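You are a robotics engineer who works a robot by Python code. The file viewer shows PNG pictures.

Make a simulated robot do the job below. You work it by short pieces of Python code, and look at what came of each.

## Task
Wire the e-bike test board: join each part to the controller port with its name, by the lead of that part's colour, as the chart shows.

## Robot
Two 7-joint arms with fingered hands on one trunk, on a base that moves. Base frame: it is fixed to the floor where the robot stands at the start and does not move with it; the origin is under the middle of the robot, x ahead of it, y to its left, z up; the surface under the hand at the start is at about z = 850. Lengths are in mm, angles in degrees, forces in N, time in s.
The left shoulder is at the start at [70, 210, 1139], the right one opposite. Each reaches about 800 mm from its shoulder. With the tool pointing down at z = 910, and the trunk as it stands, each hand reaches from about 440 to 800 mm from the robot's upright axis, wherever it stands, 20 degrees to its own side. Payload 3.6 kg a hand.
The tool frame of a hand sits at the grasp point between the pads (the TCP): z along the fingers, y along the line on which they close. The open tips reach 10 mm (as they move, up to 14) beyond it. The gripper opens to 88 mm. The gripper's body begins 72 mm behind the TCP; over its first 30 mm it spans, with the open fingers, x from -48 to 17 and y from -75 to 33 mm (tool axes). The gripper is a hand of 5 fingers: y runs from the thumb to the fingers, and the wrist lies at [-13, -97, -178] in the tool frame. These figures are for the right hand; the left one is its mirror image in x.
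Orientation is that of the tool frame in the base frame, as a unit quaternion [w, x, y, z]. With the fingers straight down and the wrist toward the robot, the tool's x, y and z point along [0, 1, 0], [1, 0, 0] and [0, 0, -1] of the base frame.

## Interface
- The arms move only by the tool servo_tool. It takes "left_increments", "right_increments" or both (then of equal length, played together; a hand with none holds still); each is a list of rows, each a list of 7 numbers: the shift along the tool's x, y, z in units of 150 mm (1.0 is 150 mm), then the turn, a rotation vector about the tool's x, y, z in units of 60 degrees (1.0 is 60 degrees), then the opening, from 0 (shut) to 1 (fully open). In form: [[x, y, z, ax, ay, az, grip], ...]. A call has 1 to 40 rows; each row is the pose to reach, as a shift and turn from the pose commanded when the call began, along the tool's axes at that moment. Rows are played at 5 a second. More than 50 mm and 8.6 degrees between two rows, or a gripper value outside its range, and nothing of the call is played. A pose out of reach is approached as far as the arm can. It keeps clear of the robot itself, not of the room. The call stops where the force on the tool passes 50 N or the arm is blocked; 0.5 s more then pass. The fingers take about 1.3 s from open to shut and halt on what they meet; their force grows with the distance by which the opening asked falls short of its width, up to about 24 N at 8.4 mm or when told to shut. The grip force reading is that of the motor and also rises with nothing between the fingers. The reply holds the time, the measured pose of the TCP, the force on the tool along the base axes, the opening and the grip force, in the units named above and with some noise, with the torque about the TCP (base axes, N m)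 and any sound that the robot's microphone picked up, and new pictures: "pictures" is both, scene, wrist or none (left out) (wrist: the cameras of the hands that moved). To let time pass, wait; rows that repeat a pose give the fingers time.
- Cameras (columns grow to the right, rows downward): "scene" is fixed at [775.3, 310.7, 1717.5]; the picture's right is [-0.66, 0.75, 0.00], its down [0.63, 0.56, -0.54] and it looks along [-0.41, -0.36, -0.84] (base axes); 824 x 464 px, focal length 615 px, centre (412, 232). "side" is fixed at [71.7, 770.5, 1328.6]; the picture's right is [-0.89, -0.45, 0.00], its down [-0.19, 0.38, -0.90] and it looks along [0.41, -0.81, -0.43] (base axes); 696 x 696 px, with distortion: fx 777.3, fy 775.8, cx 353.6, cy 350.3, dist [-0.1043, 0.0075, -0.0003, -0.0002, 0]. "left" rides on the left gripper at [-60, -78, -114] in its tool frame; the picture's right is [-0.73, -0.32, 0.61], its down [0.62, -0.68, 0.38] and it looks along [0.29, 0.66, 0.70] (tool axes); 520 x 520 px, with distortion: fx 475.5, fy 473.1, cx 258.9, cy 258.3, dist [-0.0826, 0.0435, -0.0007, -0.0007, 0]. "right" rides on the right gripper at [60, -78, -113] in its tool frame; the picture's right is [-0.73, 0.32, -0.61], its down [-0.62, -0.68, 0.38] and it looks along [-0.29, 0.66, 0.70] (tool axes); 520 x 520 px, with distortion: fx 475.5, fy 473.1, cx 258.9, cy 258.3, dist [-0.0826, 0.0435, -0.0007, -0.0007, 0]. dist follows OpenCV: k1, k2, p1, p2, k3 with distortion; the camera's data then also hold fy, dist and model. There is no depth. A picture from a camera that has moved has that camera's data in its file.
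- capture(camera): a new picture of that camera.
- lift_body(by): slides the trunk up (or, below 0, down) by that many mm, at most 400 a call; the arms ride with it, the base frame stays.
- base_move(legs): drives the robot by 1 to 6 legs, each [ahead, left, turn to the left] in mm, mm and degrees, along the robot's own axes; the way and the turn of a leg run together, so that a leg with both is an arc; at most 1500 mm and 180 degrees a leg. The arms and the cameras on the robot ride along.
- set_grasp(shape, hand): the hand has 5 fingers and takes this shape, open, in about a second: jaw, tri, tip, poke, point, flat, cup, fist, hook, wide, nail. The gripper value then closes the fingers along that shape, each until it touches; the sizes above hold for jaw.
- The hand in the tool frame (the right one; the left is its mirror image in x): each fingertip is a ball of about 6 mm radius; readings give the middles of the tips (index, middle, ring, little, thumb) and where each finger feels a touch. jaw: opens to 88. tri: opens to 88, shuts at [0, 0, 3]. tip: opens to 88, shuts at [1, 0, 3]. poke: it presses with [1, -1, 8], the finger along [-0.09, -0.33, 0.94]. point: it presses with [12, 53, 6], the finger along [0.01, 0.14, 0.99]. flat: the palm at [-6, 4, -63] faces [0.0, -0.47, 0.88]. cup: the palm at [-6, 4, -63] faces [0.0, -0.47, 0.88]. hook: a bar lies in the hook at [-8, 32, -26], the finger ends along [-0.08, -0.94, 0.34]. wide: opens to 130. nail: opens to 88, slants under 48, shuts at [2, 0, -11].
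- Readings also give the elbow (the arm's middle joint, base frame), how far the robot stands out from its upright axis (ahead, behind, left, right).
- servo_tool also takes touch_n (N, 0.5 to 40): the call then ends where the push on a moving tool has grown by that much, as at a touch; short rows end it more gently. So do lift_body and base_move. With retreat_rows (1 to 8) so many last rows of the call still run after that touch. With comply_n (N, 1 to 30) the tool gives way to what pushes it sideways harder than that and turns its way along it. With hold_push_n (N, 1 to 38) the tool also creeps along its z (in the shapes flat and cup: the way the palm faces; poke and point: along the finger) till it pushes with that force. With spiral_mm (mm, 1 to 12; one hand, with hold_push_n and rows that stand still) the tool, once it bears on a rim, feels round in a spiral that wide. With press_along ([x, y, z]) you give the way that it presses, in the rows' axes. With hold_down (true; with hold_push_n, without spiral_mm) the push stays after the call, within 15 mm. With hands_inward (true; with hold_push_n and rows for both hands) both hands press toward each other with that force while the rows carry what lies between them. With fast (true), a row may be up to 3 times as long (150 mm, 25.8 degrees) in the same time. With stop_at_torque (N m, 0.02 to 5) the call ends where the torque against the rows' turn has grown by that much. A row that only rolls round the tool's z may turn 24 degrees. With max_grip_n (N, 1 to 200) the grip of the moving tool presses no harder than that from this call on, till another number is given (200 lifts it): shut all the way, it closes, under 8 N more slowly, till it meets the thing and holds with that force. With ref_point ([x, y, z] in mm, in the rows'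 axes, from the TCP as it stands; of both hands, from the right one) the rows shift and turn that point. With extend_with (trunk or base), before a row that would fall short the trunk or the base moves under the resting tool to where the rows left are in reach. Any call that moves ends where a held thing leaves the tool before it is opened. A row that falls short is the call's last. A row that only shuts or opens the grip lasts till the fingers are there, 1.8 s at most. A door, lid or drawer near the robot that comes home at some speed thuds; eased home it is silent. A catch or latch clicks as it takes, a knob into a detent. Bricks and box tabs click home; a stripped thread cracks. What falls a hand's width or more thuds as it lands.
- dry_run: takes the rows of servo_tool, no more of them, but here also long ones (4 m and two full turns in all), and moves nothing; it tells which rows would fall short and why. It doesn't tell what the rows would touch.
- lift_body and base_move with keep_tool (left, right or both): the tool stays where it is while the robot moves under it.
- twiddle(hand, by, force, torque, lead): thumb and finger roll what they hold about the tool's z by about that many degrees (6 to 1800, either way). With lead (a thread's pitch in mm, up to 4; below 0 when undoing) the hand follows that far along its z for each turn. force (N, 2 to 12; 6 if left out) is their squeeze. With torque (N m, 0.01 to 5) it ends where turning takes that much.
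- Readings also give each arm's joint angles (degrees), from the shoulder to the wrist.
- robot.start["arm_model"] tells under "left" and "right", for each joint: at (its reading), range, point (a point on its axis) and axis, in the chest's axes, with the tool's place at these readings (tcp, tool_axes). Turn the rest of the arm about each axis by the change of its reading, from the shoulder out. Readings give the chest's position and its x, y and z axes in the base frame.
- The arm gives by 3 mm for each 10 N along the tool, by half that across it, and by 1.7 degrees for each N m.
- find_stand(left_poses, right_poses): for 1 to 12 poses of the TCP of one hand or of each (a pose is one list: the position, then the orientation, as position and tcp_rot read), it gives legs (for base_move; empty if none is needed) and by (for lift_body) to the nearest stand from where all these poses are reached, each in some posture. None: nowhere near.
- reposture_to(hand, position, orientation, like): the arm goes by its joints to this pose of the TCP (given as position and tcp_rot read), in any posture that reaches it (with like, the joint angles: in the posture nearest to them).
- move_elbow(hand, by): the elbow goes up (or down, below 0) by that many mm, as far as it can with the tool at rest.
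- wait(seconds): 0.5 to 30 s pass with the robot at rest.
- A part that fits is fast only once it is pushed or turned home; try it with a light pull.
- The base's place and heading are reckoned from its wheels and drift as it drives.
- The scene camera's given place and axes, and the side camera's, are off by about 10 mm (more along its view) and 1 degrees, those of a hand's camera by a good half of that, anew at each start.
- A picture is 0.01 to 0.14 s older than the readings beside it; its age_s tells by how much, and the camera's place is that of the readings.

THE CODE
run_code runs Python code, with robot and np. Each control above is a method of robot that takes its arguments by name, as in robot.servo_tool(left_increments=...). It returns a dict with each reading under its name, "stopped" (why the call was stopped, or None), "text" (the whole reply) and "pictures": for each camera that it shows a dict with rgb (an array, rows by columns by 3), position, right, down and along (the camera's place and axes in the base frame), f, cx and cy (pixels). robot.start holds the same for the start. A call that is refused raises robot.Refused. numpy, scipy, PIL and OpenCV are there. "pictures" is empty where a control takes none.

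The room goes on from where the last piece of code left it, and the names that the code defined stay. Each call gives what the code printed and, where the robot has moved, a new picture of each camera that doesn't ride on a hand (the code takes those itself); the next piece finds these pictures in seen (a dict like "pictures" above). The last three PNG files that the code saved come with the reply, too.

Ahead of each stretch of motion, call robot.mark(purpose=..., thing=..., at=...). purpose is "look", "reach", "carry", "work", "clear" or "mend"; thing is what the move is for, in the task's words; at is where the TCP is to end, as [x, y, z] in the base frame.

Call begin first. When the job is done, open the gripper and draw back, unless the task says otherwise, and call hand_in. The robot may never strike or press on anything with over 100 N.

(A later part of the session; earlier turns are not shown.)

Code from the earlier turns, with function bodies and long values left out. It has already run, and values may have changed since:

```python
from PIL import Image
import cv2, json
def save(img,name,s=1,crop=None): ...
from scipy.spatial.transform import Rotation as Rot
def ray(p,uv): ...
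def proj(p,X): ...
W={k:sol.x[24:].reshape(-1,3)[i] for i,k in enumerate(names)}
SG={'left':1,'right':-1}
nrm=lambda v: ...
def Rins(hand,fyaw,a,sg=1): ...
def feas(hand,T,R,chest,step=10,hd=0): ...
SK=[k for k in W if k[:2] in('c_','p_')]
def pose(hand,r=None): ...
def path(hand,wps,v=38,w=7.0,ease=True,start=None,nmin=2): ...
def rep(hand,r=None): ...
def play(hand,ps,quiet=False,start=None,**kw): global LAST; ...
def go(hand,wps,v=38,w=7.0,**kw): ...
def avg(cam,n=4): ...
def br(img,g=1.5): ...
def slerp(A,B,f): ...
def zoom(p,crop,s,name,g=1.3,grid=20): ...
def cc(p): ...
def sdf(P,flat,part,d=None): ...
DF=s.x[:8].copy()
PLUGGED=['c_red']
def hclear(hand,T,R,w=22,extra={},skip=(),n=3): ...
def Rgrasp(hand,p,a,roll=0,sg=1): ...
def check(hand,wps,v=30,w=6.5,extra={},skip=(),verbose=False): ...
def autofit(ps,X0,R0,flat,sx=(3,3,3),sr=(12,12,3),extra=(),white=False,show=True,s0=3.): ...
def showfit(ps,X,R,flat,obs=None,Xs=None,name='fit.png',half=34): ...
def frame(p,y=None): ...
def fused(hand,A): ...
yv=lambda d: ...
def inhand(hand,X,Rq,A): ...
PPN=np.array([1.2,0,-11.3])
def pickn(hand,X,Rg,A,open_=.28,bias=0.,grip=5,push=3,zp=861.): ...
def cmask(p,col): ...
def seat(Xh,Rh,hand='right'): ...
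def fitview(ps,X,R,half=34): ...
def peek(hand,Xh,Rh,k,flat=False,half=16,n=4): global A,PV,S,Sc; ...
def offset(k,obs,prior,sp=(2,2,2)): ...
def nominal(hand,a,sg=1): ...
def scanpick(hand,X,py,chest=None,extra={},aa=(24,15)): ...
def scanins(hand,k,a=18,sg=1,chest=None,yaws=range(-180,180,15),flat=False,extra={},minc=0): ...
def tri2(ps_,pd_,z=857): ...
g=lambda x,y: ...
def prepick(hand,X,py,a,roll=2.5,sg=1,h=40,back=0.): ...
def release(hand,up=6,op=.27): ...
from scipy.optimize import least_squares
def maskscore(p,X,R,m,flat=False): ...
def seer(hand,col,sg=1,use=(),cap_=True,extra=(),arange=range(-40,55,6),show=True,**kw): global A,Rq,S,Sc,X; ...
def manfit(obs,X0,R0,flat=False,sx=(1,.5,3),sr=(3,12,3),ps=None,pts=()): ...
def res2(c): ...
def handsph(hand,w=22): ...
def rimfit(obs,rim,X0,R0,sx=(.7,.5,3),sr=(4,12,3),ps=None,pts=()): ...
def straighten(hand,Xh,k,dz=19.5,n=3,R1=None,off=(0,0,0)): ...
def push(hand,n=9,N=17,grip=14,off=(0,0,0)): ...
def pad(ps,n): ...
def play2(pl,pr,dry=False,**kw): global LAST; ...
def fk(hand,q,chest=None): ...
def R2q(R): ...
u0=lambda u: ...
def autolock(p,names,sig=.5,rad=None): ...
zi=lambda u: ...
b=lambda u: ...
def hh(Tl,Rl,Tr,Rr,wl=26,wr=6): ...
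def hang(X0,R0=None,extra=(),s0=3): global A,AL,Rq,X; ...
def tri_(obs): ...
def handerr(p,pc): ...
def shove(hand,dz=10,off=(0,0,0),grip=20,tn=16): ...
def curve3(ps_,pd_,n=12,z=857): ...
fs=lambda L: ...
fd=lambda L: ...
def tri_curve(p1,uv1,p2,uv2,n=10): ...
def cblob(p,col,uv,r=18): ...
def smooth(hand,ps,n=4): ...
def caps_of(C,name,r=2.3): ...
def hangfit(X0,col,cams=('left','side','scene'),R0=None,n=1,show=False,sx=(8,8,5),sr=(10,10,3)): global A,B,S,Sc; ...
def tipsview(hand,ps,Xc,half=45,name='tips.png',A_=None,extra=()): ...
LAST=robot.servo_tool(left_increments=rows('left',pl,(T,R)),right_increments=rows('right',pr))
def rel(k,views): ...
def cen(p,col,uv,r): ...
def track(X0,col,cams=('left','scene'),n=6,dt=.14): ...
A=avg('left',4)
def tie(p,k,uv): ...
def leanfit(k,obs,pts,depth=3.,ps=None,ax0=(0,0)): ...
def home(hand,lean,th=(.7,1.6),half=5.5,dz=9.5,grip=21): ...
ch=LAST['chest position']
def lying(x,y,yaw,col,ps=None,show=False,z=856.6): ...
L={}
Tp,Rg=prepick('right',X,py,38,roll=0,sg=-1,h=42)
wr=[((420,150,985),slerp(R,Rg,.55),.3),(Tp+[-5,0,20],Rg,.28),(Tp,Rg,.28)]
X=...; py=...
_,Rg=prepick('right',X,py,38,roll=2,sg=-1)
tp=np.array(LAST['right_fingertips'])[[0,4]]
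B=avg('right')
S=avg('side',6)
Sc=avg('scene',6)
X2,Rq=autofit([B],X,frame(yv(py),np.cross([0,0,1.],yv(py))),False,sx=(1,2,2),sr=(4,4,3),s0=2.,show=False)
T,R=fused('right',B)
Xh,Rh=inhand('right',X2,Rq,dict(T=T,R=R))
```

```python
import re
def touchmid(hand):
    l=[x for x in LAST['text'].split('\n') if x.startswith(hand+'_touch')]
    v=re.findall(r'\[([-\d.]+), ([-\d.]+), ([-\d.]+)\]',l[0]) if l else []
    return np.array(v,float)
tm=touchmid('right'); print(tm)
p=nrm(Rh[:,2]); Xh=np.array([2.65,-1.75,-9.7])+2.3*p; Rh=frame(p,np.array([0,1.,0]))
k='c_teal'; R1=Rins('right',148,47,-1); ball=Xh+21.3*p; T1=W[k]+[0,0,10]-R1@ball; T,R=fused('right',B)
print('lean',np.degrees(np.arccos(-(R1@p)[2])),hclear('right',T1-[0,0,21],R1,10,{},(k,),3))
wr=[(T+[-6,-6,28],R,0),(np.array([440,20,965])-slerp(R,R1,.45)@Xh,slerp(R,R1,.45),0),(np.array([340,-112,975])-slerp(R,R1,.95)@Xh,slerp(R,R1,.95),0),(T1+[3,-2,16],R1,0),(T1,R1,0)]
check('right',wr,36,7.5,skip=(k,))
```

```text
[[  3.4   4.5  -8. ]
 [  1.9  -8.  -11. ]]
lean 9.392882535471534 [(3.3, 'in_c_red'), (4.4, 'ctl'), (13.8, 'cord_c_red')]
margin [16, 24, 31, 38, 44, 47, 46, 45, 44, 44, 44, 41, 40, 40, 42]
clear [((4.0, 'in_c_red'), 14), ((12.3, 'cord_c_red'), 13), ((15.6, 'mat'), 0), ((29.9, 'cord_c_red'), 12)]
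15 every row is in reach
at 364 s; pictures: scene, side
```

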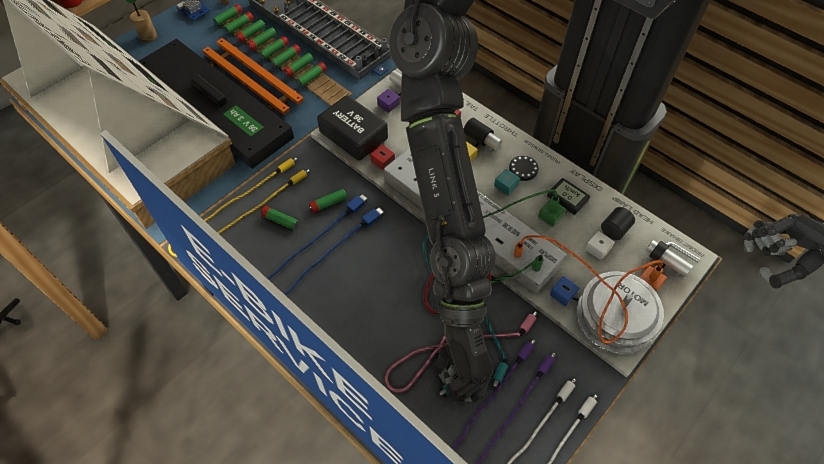

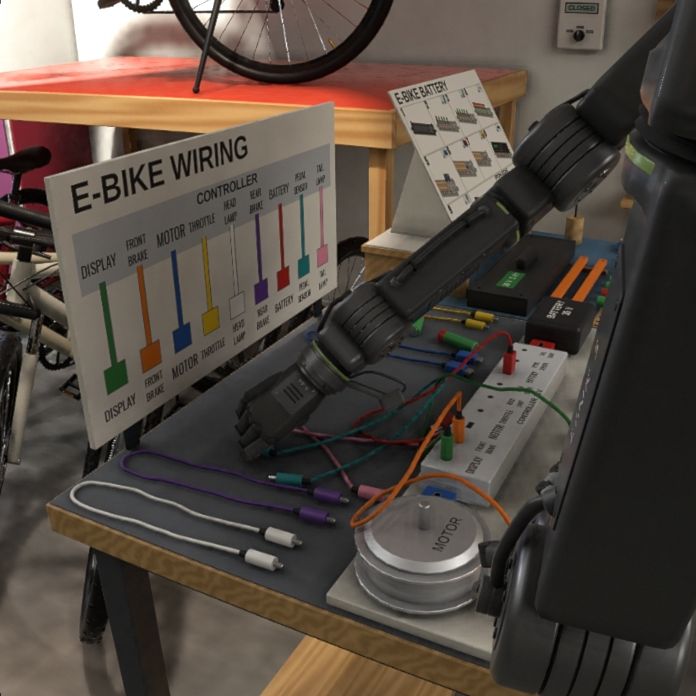

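```python
def peek2(hand,k,half=30,cams=None,up=12):
    """views centred over hole k; sets PV"""
    global A,B,S,Sc,PV
    cams=cams or (hand,'side','scene'); PV=[]; ims=[]
    for j,c_ in enumerate(cams):
        p=avg(c_,3 if c_ in SG else 6); globals()[{'left':'A','right':'B','side':'S','scene':'Sc'}[c_]]=p
        q=cc(p); kk=p['f']/np.linalg.norm(W[k]-q['position']); c=proj(q,W[k]+[0,0,up]); s=620/(2*half*kk)
        M=np.array([[s,0,310-s*c[0]],[0,s,310-s*c[1]]]); im=cv2.warpAffine(br(p['rgb'],1.5),M,(620,620),flags=cv2.INTER_CUBIC)
        for k_ in SK:
            u=M@np.r_[proj(q,W[k_]),1]
            if 0<u[0]<620 and 0<u[1]<620 and np.linalg.norm(W[k_]-W[k])<80:
                cv2.drawMarker(im,(int(round(u[0])),int(round(u[1]))),(0,255,255),cv2.MARKER_CROSS,9,1); print(c_,k_,(u+[620*j,0]).round(),end=' ')
        PV.append((p,lambda x,y,j=j,s=s,c=c:np.array([(x-620*j-310)/s+c[0],(y-310)/s+c[1]]),s)); ims.append(im)
    Image.fromarray(np.hstack(ims)).save('peek.png'); print(); return [x[1] for x in PV]
def land(hand,dz=12,tn=2.2,off=(0,0,0)):
    T,R=pose(hand); n=int(np.ceil(dz/4))
    return play(hand,[(T+np.array(off)*min(1,2*(i+1)/n)+[0,0,-dz*(i+1)/n],R,0) for i in range(n)],touch_n=tn)
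robot.mark(purpose='carry',thing='teal plug to PEDAL SENSOR port',at=list((T1-[0,0,10]).round()))
ps=path('right',wr,36,7.5,start=(T,R)); play('right',ps,start=(T,R))
if LAST['right_gripper_width']>4 and not LAST['stopped']: land('right',11)
pv=peek2('right',k,36)
```

```text
t 367.1 right pos [289.6, -112.0, 919.3] F [0.2, -0.6, 0.1] M [0.02, 0.04, 0.01] w 7.6 gf 3.0 q [28.1, 52.0, -74.6, 95.2, 114.9, -43.0, -39.3] chest 1386.7 stopped None
   > right_touch: [[3.2, 5.3, -10.0], -, -, -, [3.4, -8.4, -10.5]]
   > right joints allow a turn about the tool's z of: [20.0, -60.0]
t 368.2 right pos [291.3, -113.1, 909.4] F [0.0, 0.0, 0.2] M [-0.03, 0.02, -0.06] w 8.1 gf 2.8 q [28.4, 50.7, -75.8, 92.4, 116.5, -42.8, -41.9] chest 1387.2 stopped None
   > right_touch: [[2.5, 5.3, -10.2], -, -, -, [3.8, -7.7, -10.2]]
   > right joints allow a turn about the tool's z of: [20.0, -50.0]
right c_teal [312. 364.] right c_red [246. 120.] side c_pink [1007.  283.] side c_teal [921. 405.] side c_red [827. 531.] scene c_pink [1319.  208.] scene c_teal [1549.  374.] scene c_red [1779.  545.]
at 368 s; pictures: scene, side, peek.png
```

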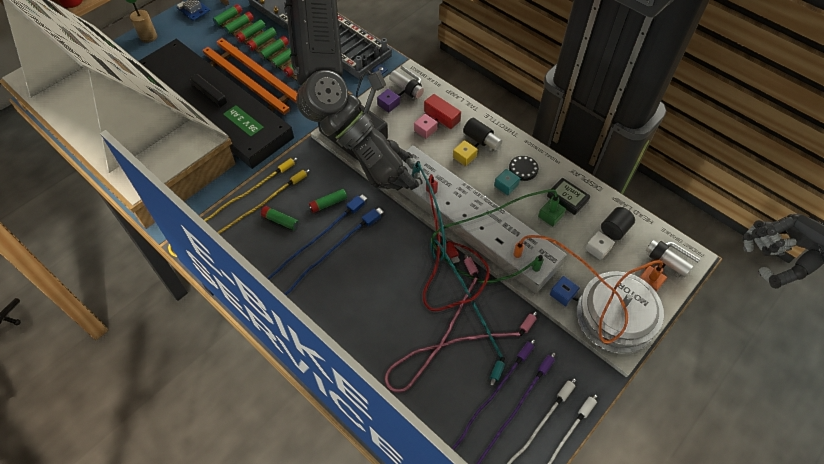

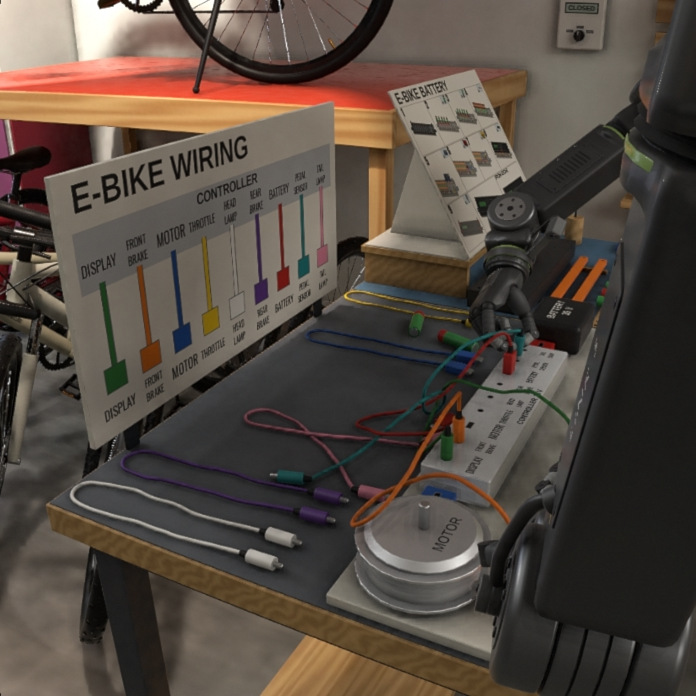

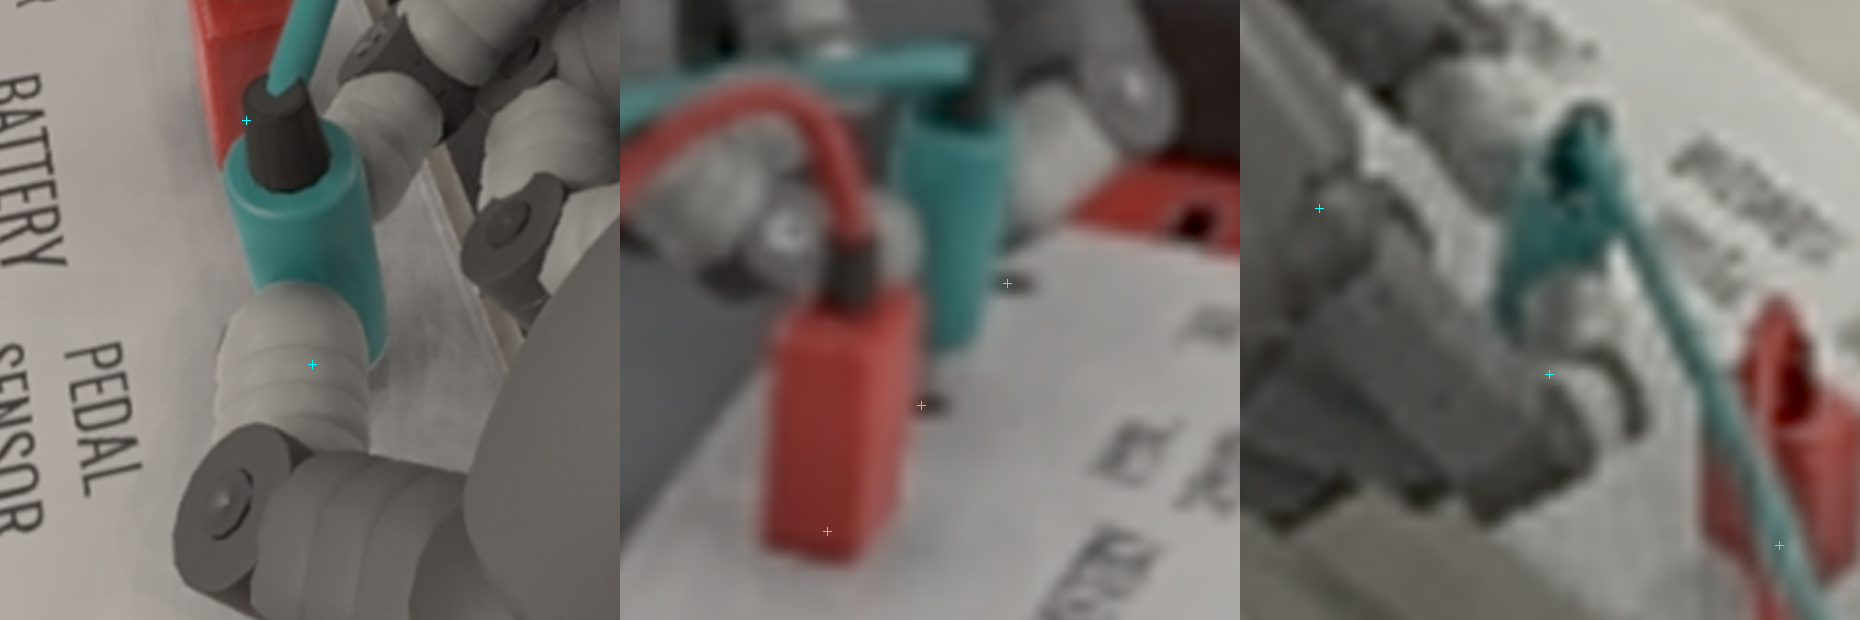

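```python
def ffit(obs,X0,R0,flat=False,pts=(),hp=(),ps=None,sr=(8,10,3),soff=2.5,k=None):
    """as manfit, with the hand picture's place free; hp: (picture,pixel,world point,sigma px) landmarks"""
    rs=[]
    for p,part,uvs in obs:
        q=cc(p)
        for uv in uvs:
            o,d=ray(q,uv); t=(X0-o)@d; rs.append((o+np.outer(t+np.linspace(-35,35,281),d),part=='b',max(.2,.4*t/p['f']),p['cam'] in SG))
    Pa=np.array([r_[0] for r_ in rs]); isb=np.array([r_[1] for r_ in rs]); sg=np.array([r_[2] for r_ in rs]); hc=np.array([r_[3] for r_ in rs],float)
    def res(x):
        R=R0@Rot.from_rotvec(np.radians(x[3:6])).as_matrix(); X=X0+x[:3]; off=x[6:]; Q=(Pa+hc[:,None,None]*off-X)@R
        d=np.where(isb,sdf(Q,flat,'b').min(1),sdf(Q,flat,'p').min(1))/sg
        e=[(proj(cc(p),X+L*R[:,2]-(off if p['cam'] in SG else 0))-np.array(uv))/s for p,uv,L,s in pts]+[(proj(cc(p),Y-off)-np.array(uv))/s for p,uv,Y,s in hp]
        return np.r_[d,np.ravel(e),x[:3]/8,x[3:6]/sr,off/soff]
    s=least_squares(res,np.full(9,1e-2),loss='soft_l1',max_nfev=100); x=s.x
    R=R0@Rot.from_rotvec(np.radians(x[3:6])).as_matrix(); X=X0+x[:3]
    print('ffit',x.round(1),'res',s.fun[:-9].round(1),'axis',R[:,2].round(2))
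    if k: print('   ball-hole',(X+((DF[6]) if flat else 21.3)*R[:,2]-W[k]).round(1),'centre',(X-W[k]).round(1))
    if ps:
        qs=[]
        for p in ps:
            q=dict(p)
            if p['cam'] in SG: q['position']=np.array(p['position'])+x[6:]
            qs.append(q)
        showfit(qs,X,R,flat)
    return X,R,x[6:]
T,R=fused('right',B)
X,Rq,off=ffit([(B,'b',[pv[0](*u) for u in[(227,195),(250,270),(360,170),(372,235),(385,310),(380,355),(232,150)]]),(S,'b',[pv[1](*u) for u in[(897,165),(1012,140),(1000,230),(985,315),(948,352)]]),(Sc,'b',[pv[2](*u) for u in[(1513,200),(1497,295),(1612,235)]])],T+R@Xh,R@Rh,pts=[(B,pv[0](273,97),-21.3,.8),(Sc,pv[2](1582,118),-21,.8)],ps=[B,S,Sc],k=k)
```

```text
ffit [-0.9  0.6  2.1  1.3  0.3  0.  -0.6 -0.6 -1. ] res [-0.6 -1.5 -0.8 -0.6 -0.8  0.1 -4.4 -0.9 -0.6 -0.  -0.2 -1.8 -0.9 -2.8 -0.8  0.6  0.1  0.3  1.9] axis [ 0.09 -0.14 -0.99]
   ball-hole [ 1.5 -3.2  1.2] centre [-0.4 -0.2 22.3]
at 368 s; pictures: fit.png
```

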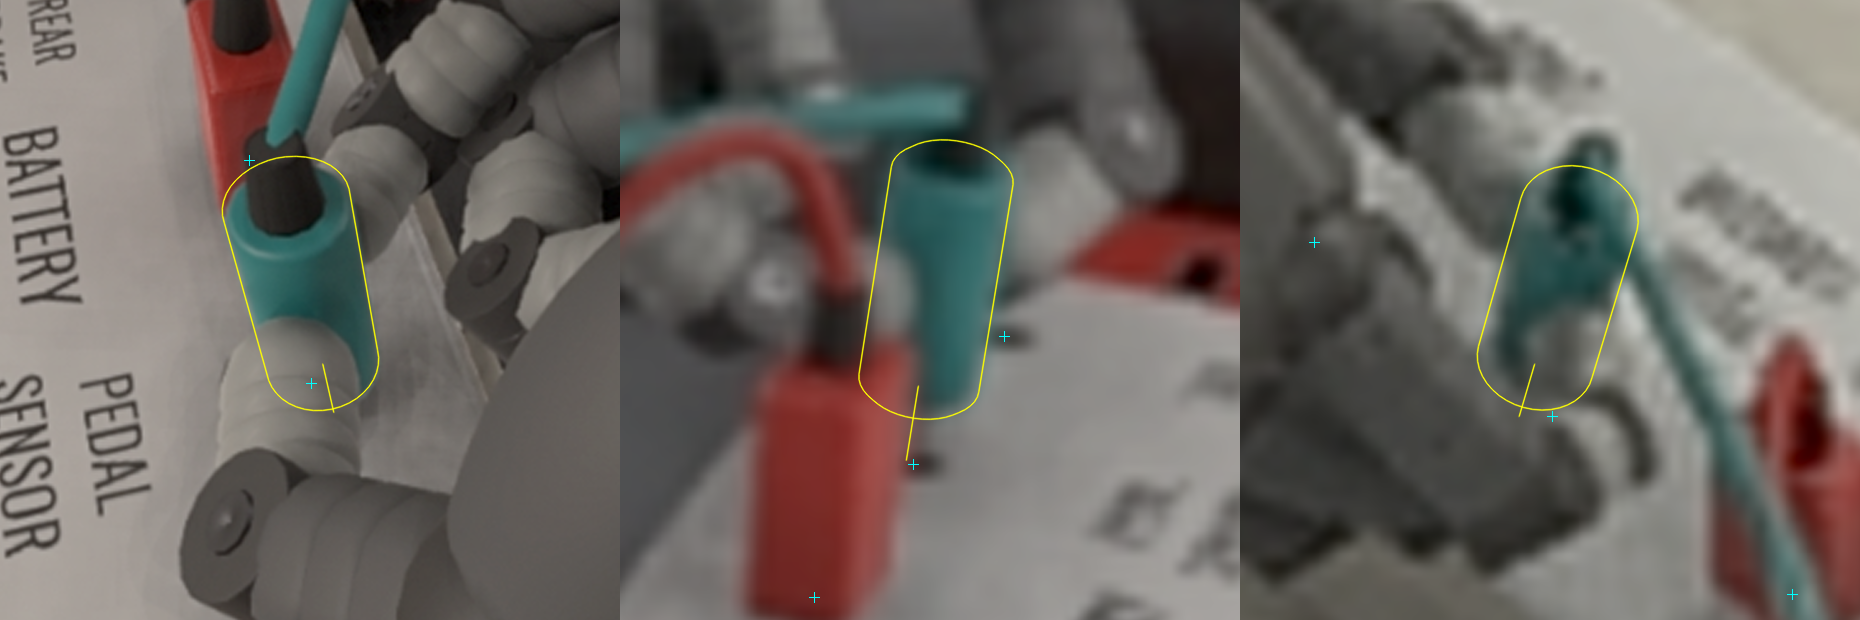

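```python
def hop(hand,d,down=6.5,up=1.5,grip=6,tn=2.5):
    T,R=fused(hand,A if hand=='left' else B); o=-np.array([d[0],d[1],0.])
    r=play(hand,[(T+o*.6+[0,0,up],R,0),(T+o+[0,0,up*.6],R,0),(T+o+[0,0,-down*.35],R,0),(T+o+[0,0,-down*.7],R,0),(T+o+[0,0,-down],R,0)],start=(T,R),touch_n=tn,max_grip_n=grip)
    print('moved',(pose(hand)[0]-T).round(1))
robot.mark(purpose='work',thing='teal plug into PEDAL SENSOR port',at=list((T+[-2,3,-12]).round()))
hop('right',(2.1,-2.9))
pv=peek2('right',k,30)
```

```text
t 369.8 right pos [288.8, -108.9, 906.7] F [0.6, 0.5, 1.0] M [0.0, 0.01, 0.01] w 8.6 gf 3.6 q [28.0, 50.1, -75.9, 92.1, 115.9, -42.3, -41.7] chest 1387.2 stopped stopped in row 5 (right hand): the force on the tool changed by as much as was asked; the commanded pose now lies on the row's line, as far along as the tool got
   > right_touch: [[2.7, 5.2, -9.9], -, -, -, [3.6, -8.3, -10.0]]
   > right joints allow a turn about the tool's z of: [20.0, -50.0]
   > stopped in row 5 (right hand): the force on the tool changed by as much as was asked; the commanded pose now lies on the row's line, as far along as the tool got
moved [-2.7  4.  -3.3]
right c_teal [310. 374.] right c_red [224.  81.] side c_pink [1023.  277.] side c_teal [919. 424.] side c_red [806. 576.] scene c_pink [1273.  187.] scene c_teal [1549.  387.] scene c_red [1825.  592.]
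at 370 s; pictures: scene, side, peek.png
```

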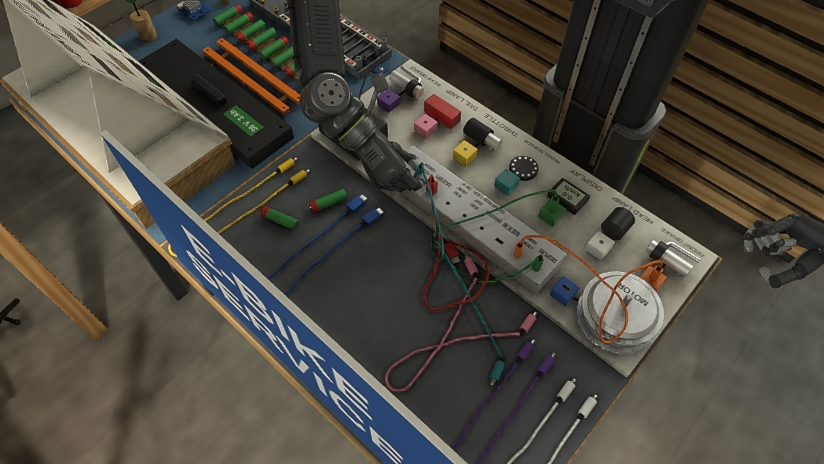

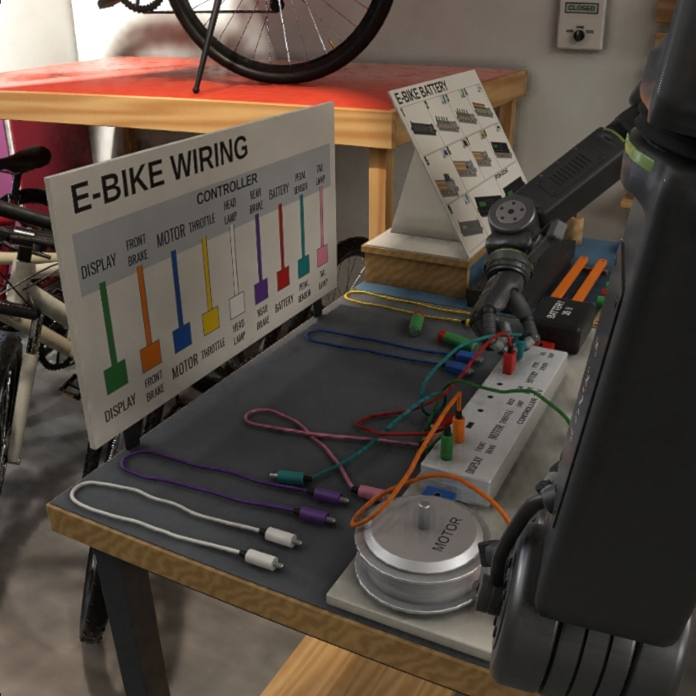

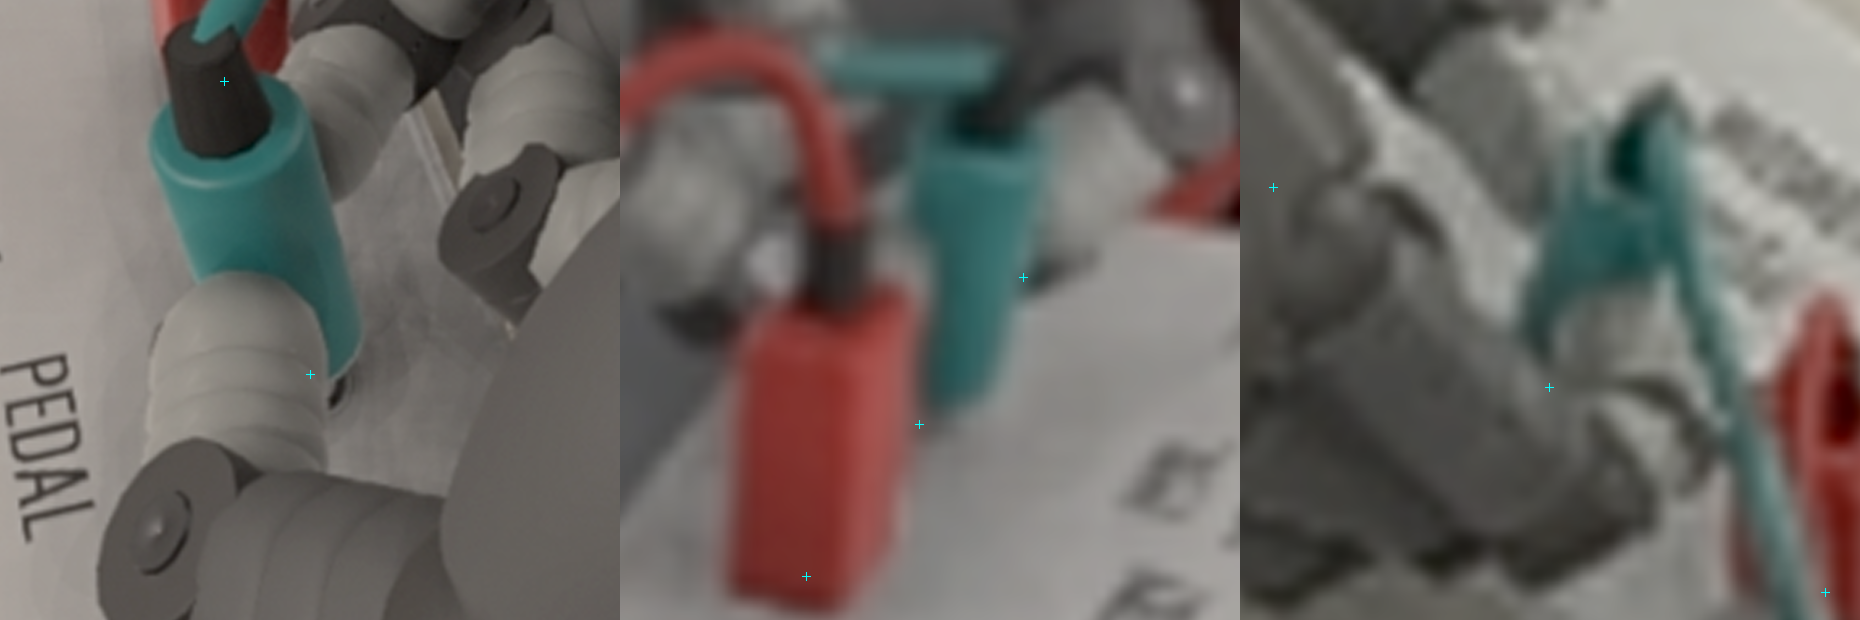

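```python
T,R=fused('right',B)
X,Rq,off=ffit([(B,'b',[pv[0](*u) for u in[(151,160),(192,260),(306,112),(335,225),(360,320),(350,362)]]),(S,'b',[pv[1](*u) for u in[(918,160),(1052,140),(1030,240),(1000,365),(950,412)]]),(Sc,'b',[pv[2](*u) for u in[(1556,190),(1520,310),(1665,255)]])],X+[-2.5,3.5,-3],Rq,pts=[(B,pv[0](203,42),-21.3,.8),(Sc,pv[2](1655,105),-21,.8)],ps=[B,S,Sc],k=k)
```

```text
ffit [-0.3  0.3  1.   1.7 -4.2  0.   0.3 -0.1 -0.5] res [ 0.4 -1.8 -0.6 -0.8 -0.5  1.  -2.1  0.1 -0.6 -1.2  0.3 -0.  -2.1 -1.6 -0.5  0.8  0.3  1.7] axis [ 0.13 -0.2  -0.97]
   ball-hole [-0.3 -0.7 -0.4] centre [-3.1  3.6 20.2]
at 370 s; pictures: fit.png
```

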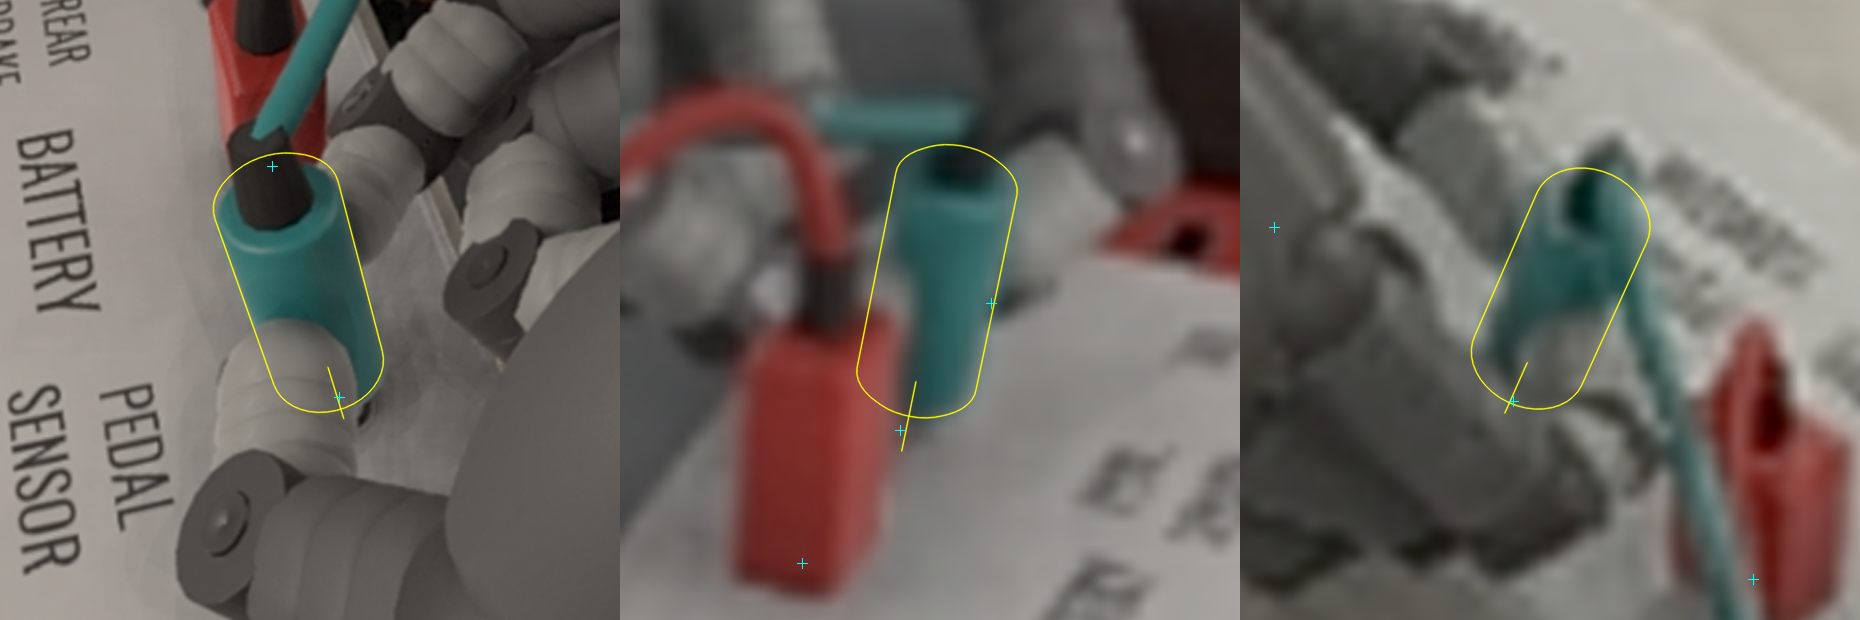

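```python
ok=home('right',(-3.0,4.4)); print(ok)
pv=peek2('right',k,30)
```

```text
t 371.2 right pos [293.1, -113.5, 902.8] F [0.7, 1.6, 5.1] M [-0.01, 0.01, 0.04] w 8.5 gf 8.8 q [27.7, 49.7, -75.0, 90.3, 116.9, -43.5, -43.5] chest 1387.2 stopped None
   > right_touch: [[1.1, 5.2, -6.9], -, -, -, [1.9, -8.0, -8.6]]
   > right joints allow a turn about the tool's z of: [20.0, -50.0]
t 372.4 right pos [295.0, -113.6, 895.5] F [3.8, 2.2, 11.9] M [0.01, -0.03, -0.01] w 8.5 gf 21.2 q [27.0, 48.7, -74.6, 88.4, 117.4, -43.8, -45.1] chest 1387.7 stopped None
   > right_touch: [[0.5, 5.3, -5.6], -, -, -, [3.4, -7.8, -6.9]]
   > right joints allow a turn about the tool's z of: [20.0, -50.0]
   > heard: snap
[[3.7, 8.9, -11.0], [-7.3, -1.5, -48.3], [-20.6, -3.4, -55.0], [-30.7, -4.1, -59.5], [4.1, -12.4, -12.3]]
True
right c_teal [313. 380.] right c_red [235. 104.] side c_pink [1023.  277.] side c_teal [919. 424.] side c_red [806. 576.] scene c_pink [1273.  187.] scene c_teal [1549.  387.] scene c_red [1825.  592.]
at 372 s; pictures: scene, side, peek.png
```

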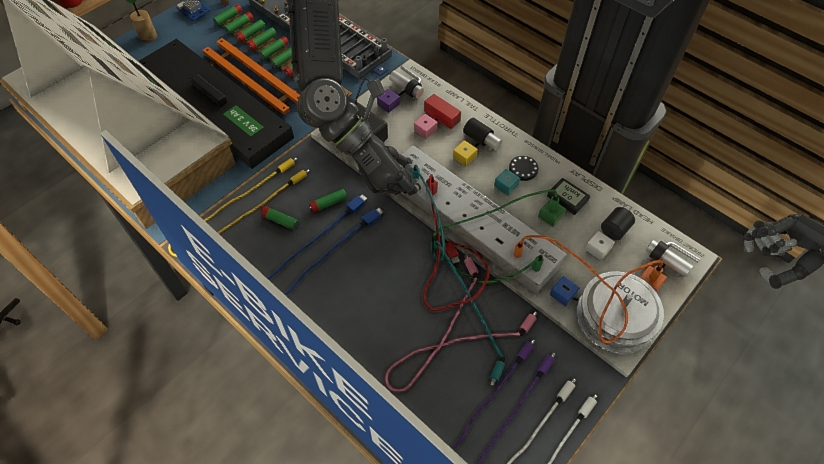

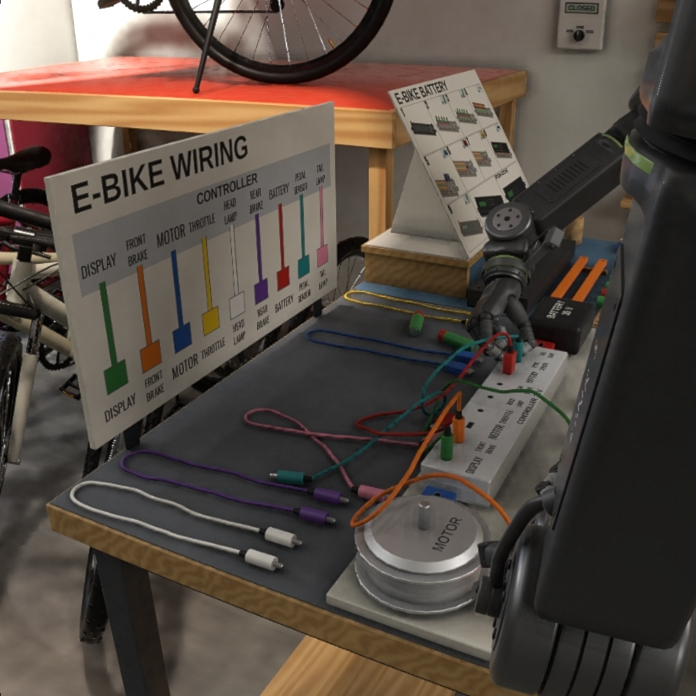

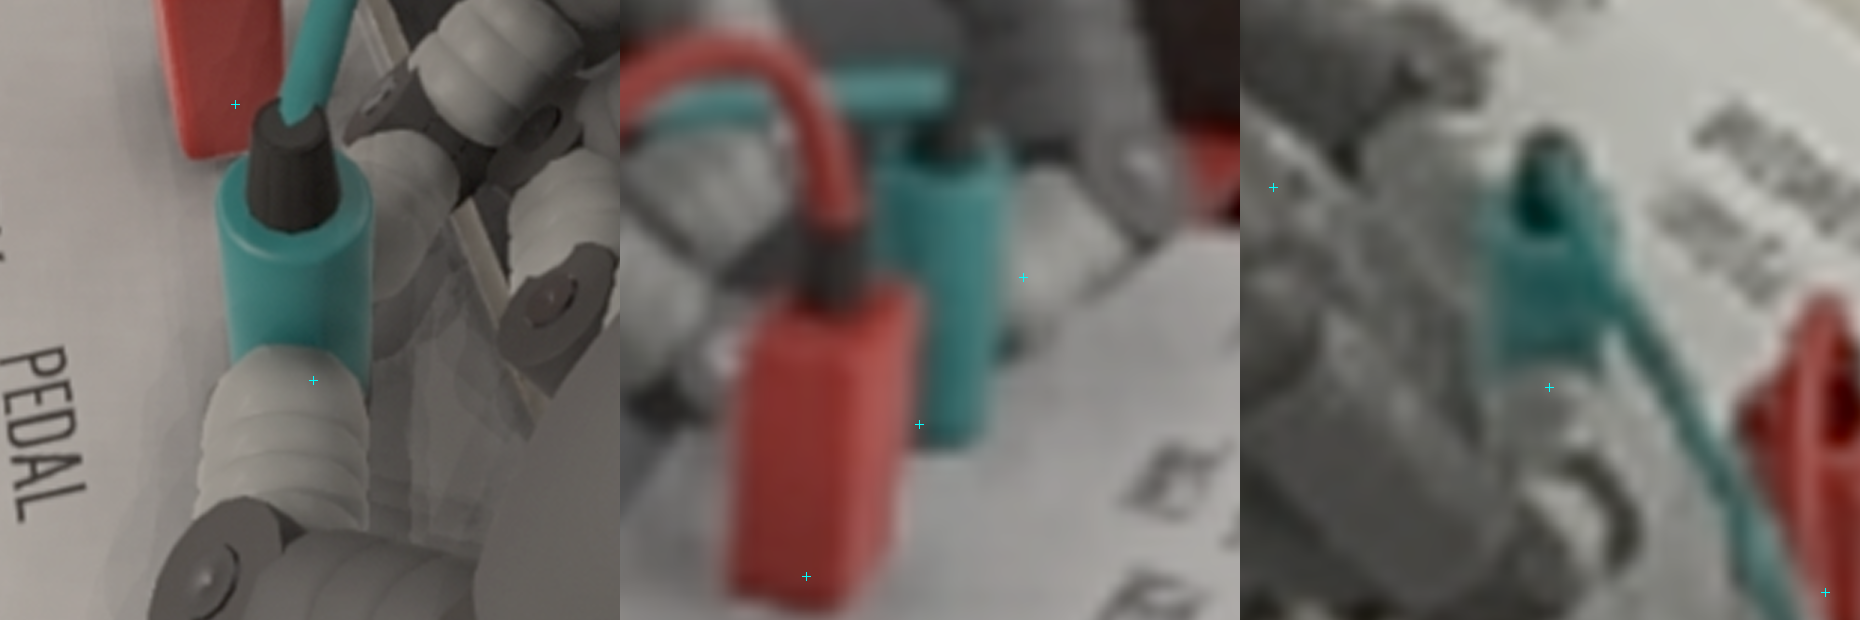

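```python
PLUGGED.append('c_teal')
robot.mark(purpose='clear',thing='teal plug',at=list((pose('right')[0]+[0,0,5]).round()))
release('right',5,.22); rep('right')
S=avg('side',8);Sc=avg('scene',8)
zs=zoom(Sc,(400,190,520,330),9,'a.png',1.7)
zd=zoom(S,(330,320,500,490),8,'b.png',1.7)
```

```text
t 374.1 right pos [291.9, -114.5, 896.6] F [1.1, 0.1, 0.7] M [0.0, 0.01, -0.02] w 19.8 gf 0.1 q [26.8, 49.2, -74.7, 89.1, 117.1, -43.6, -44.6] chest 1387.9 stopped None
   > right joints allow a turn about the tool's z of: [20.0, -50.0]
at 374 s; pictures: scene, side, a.png, b.png
```

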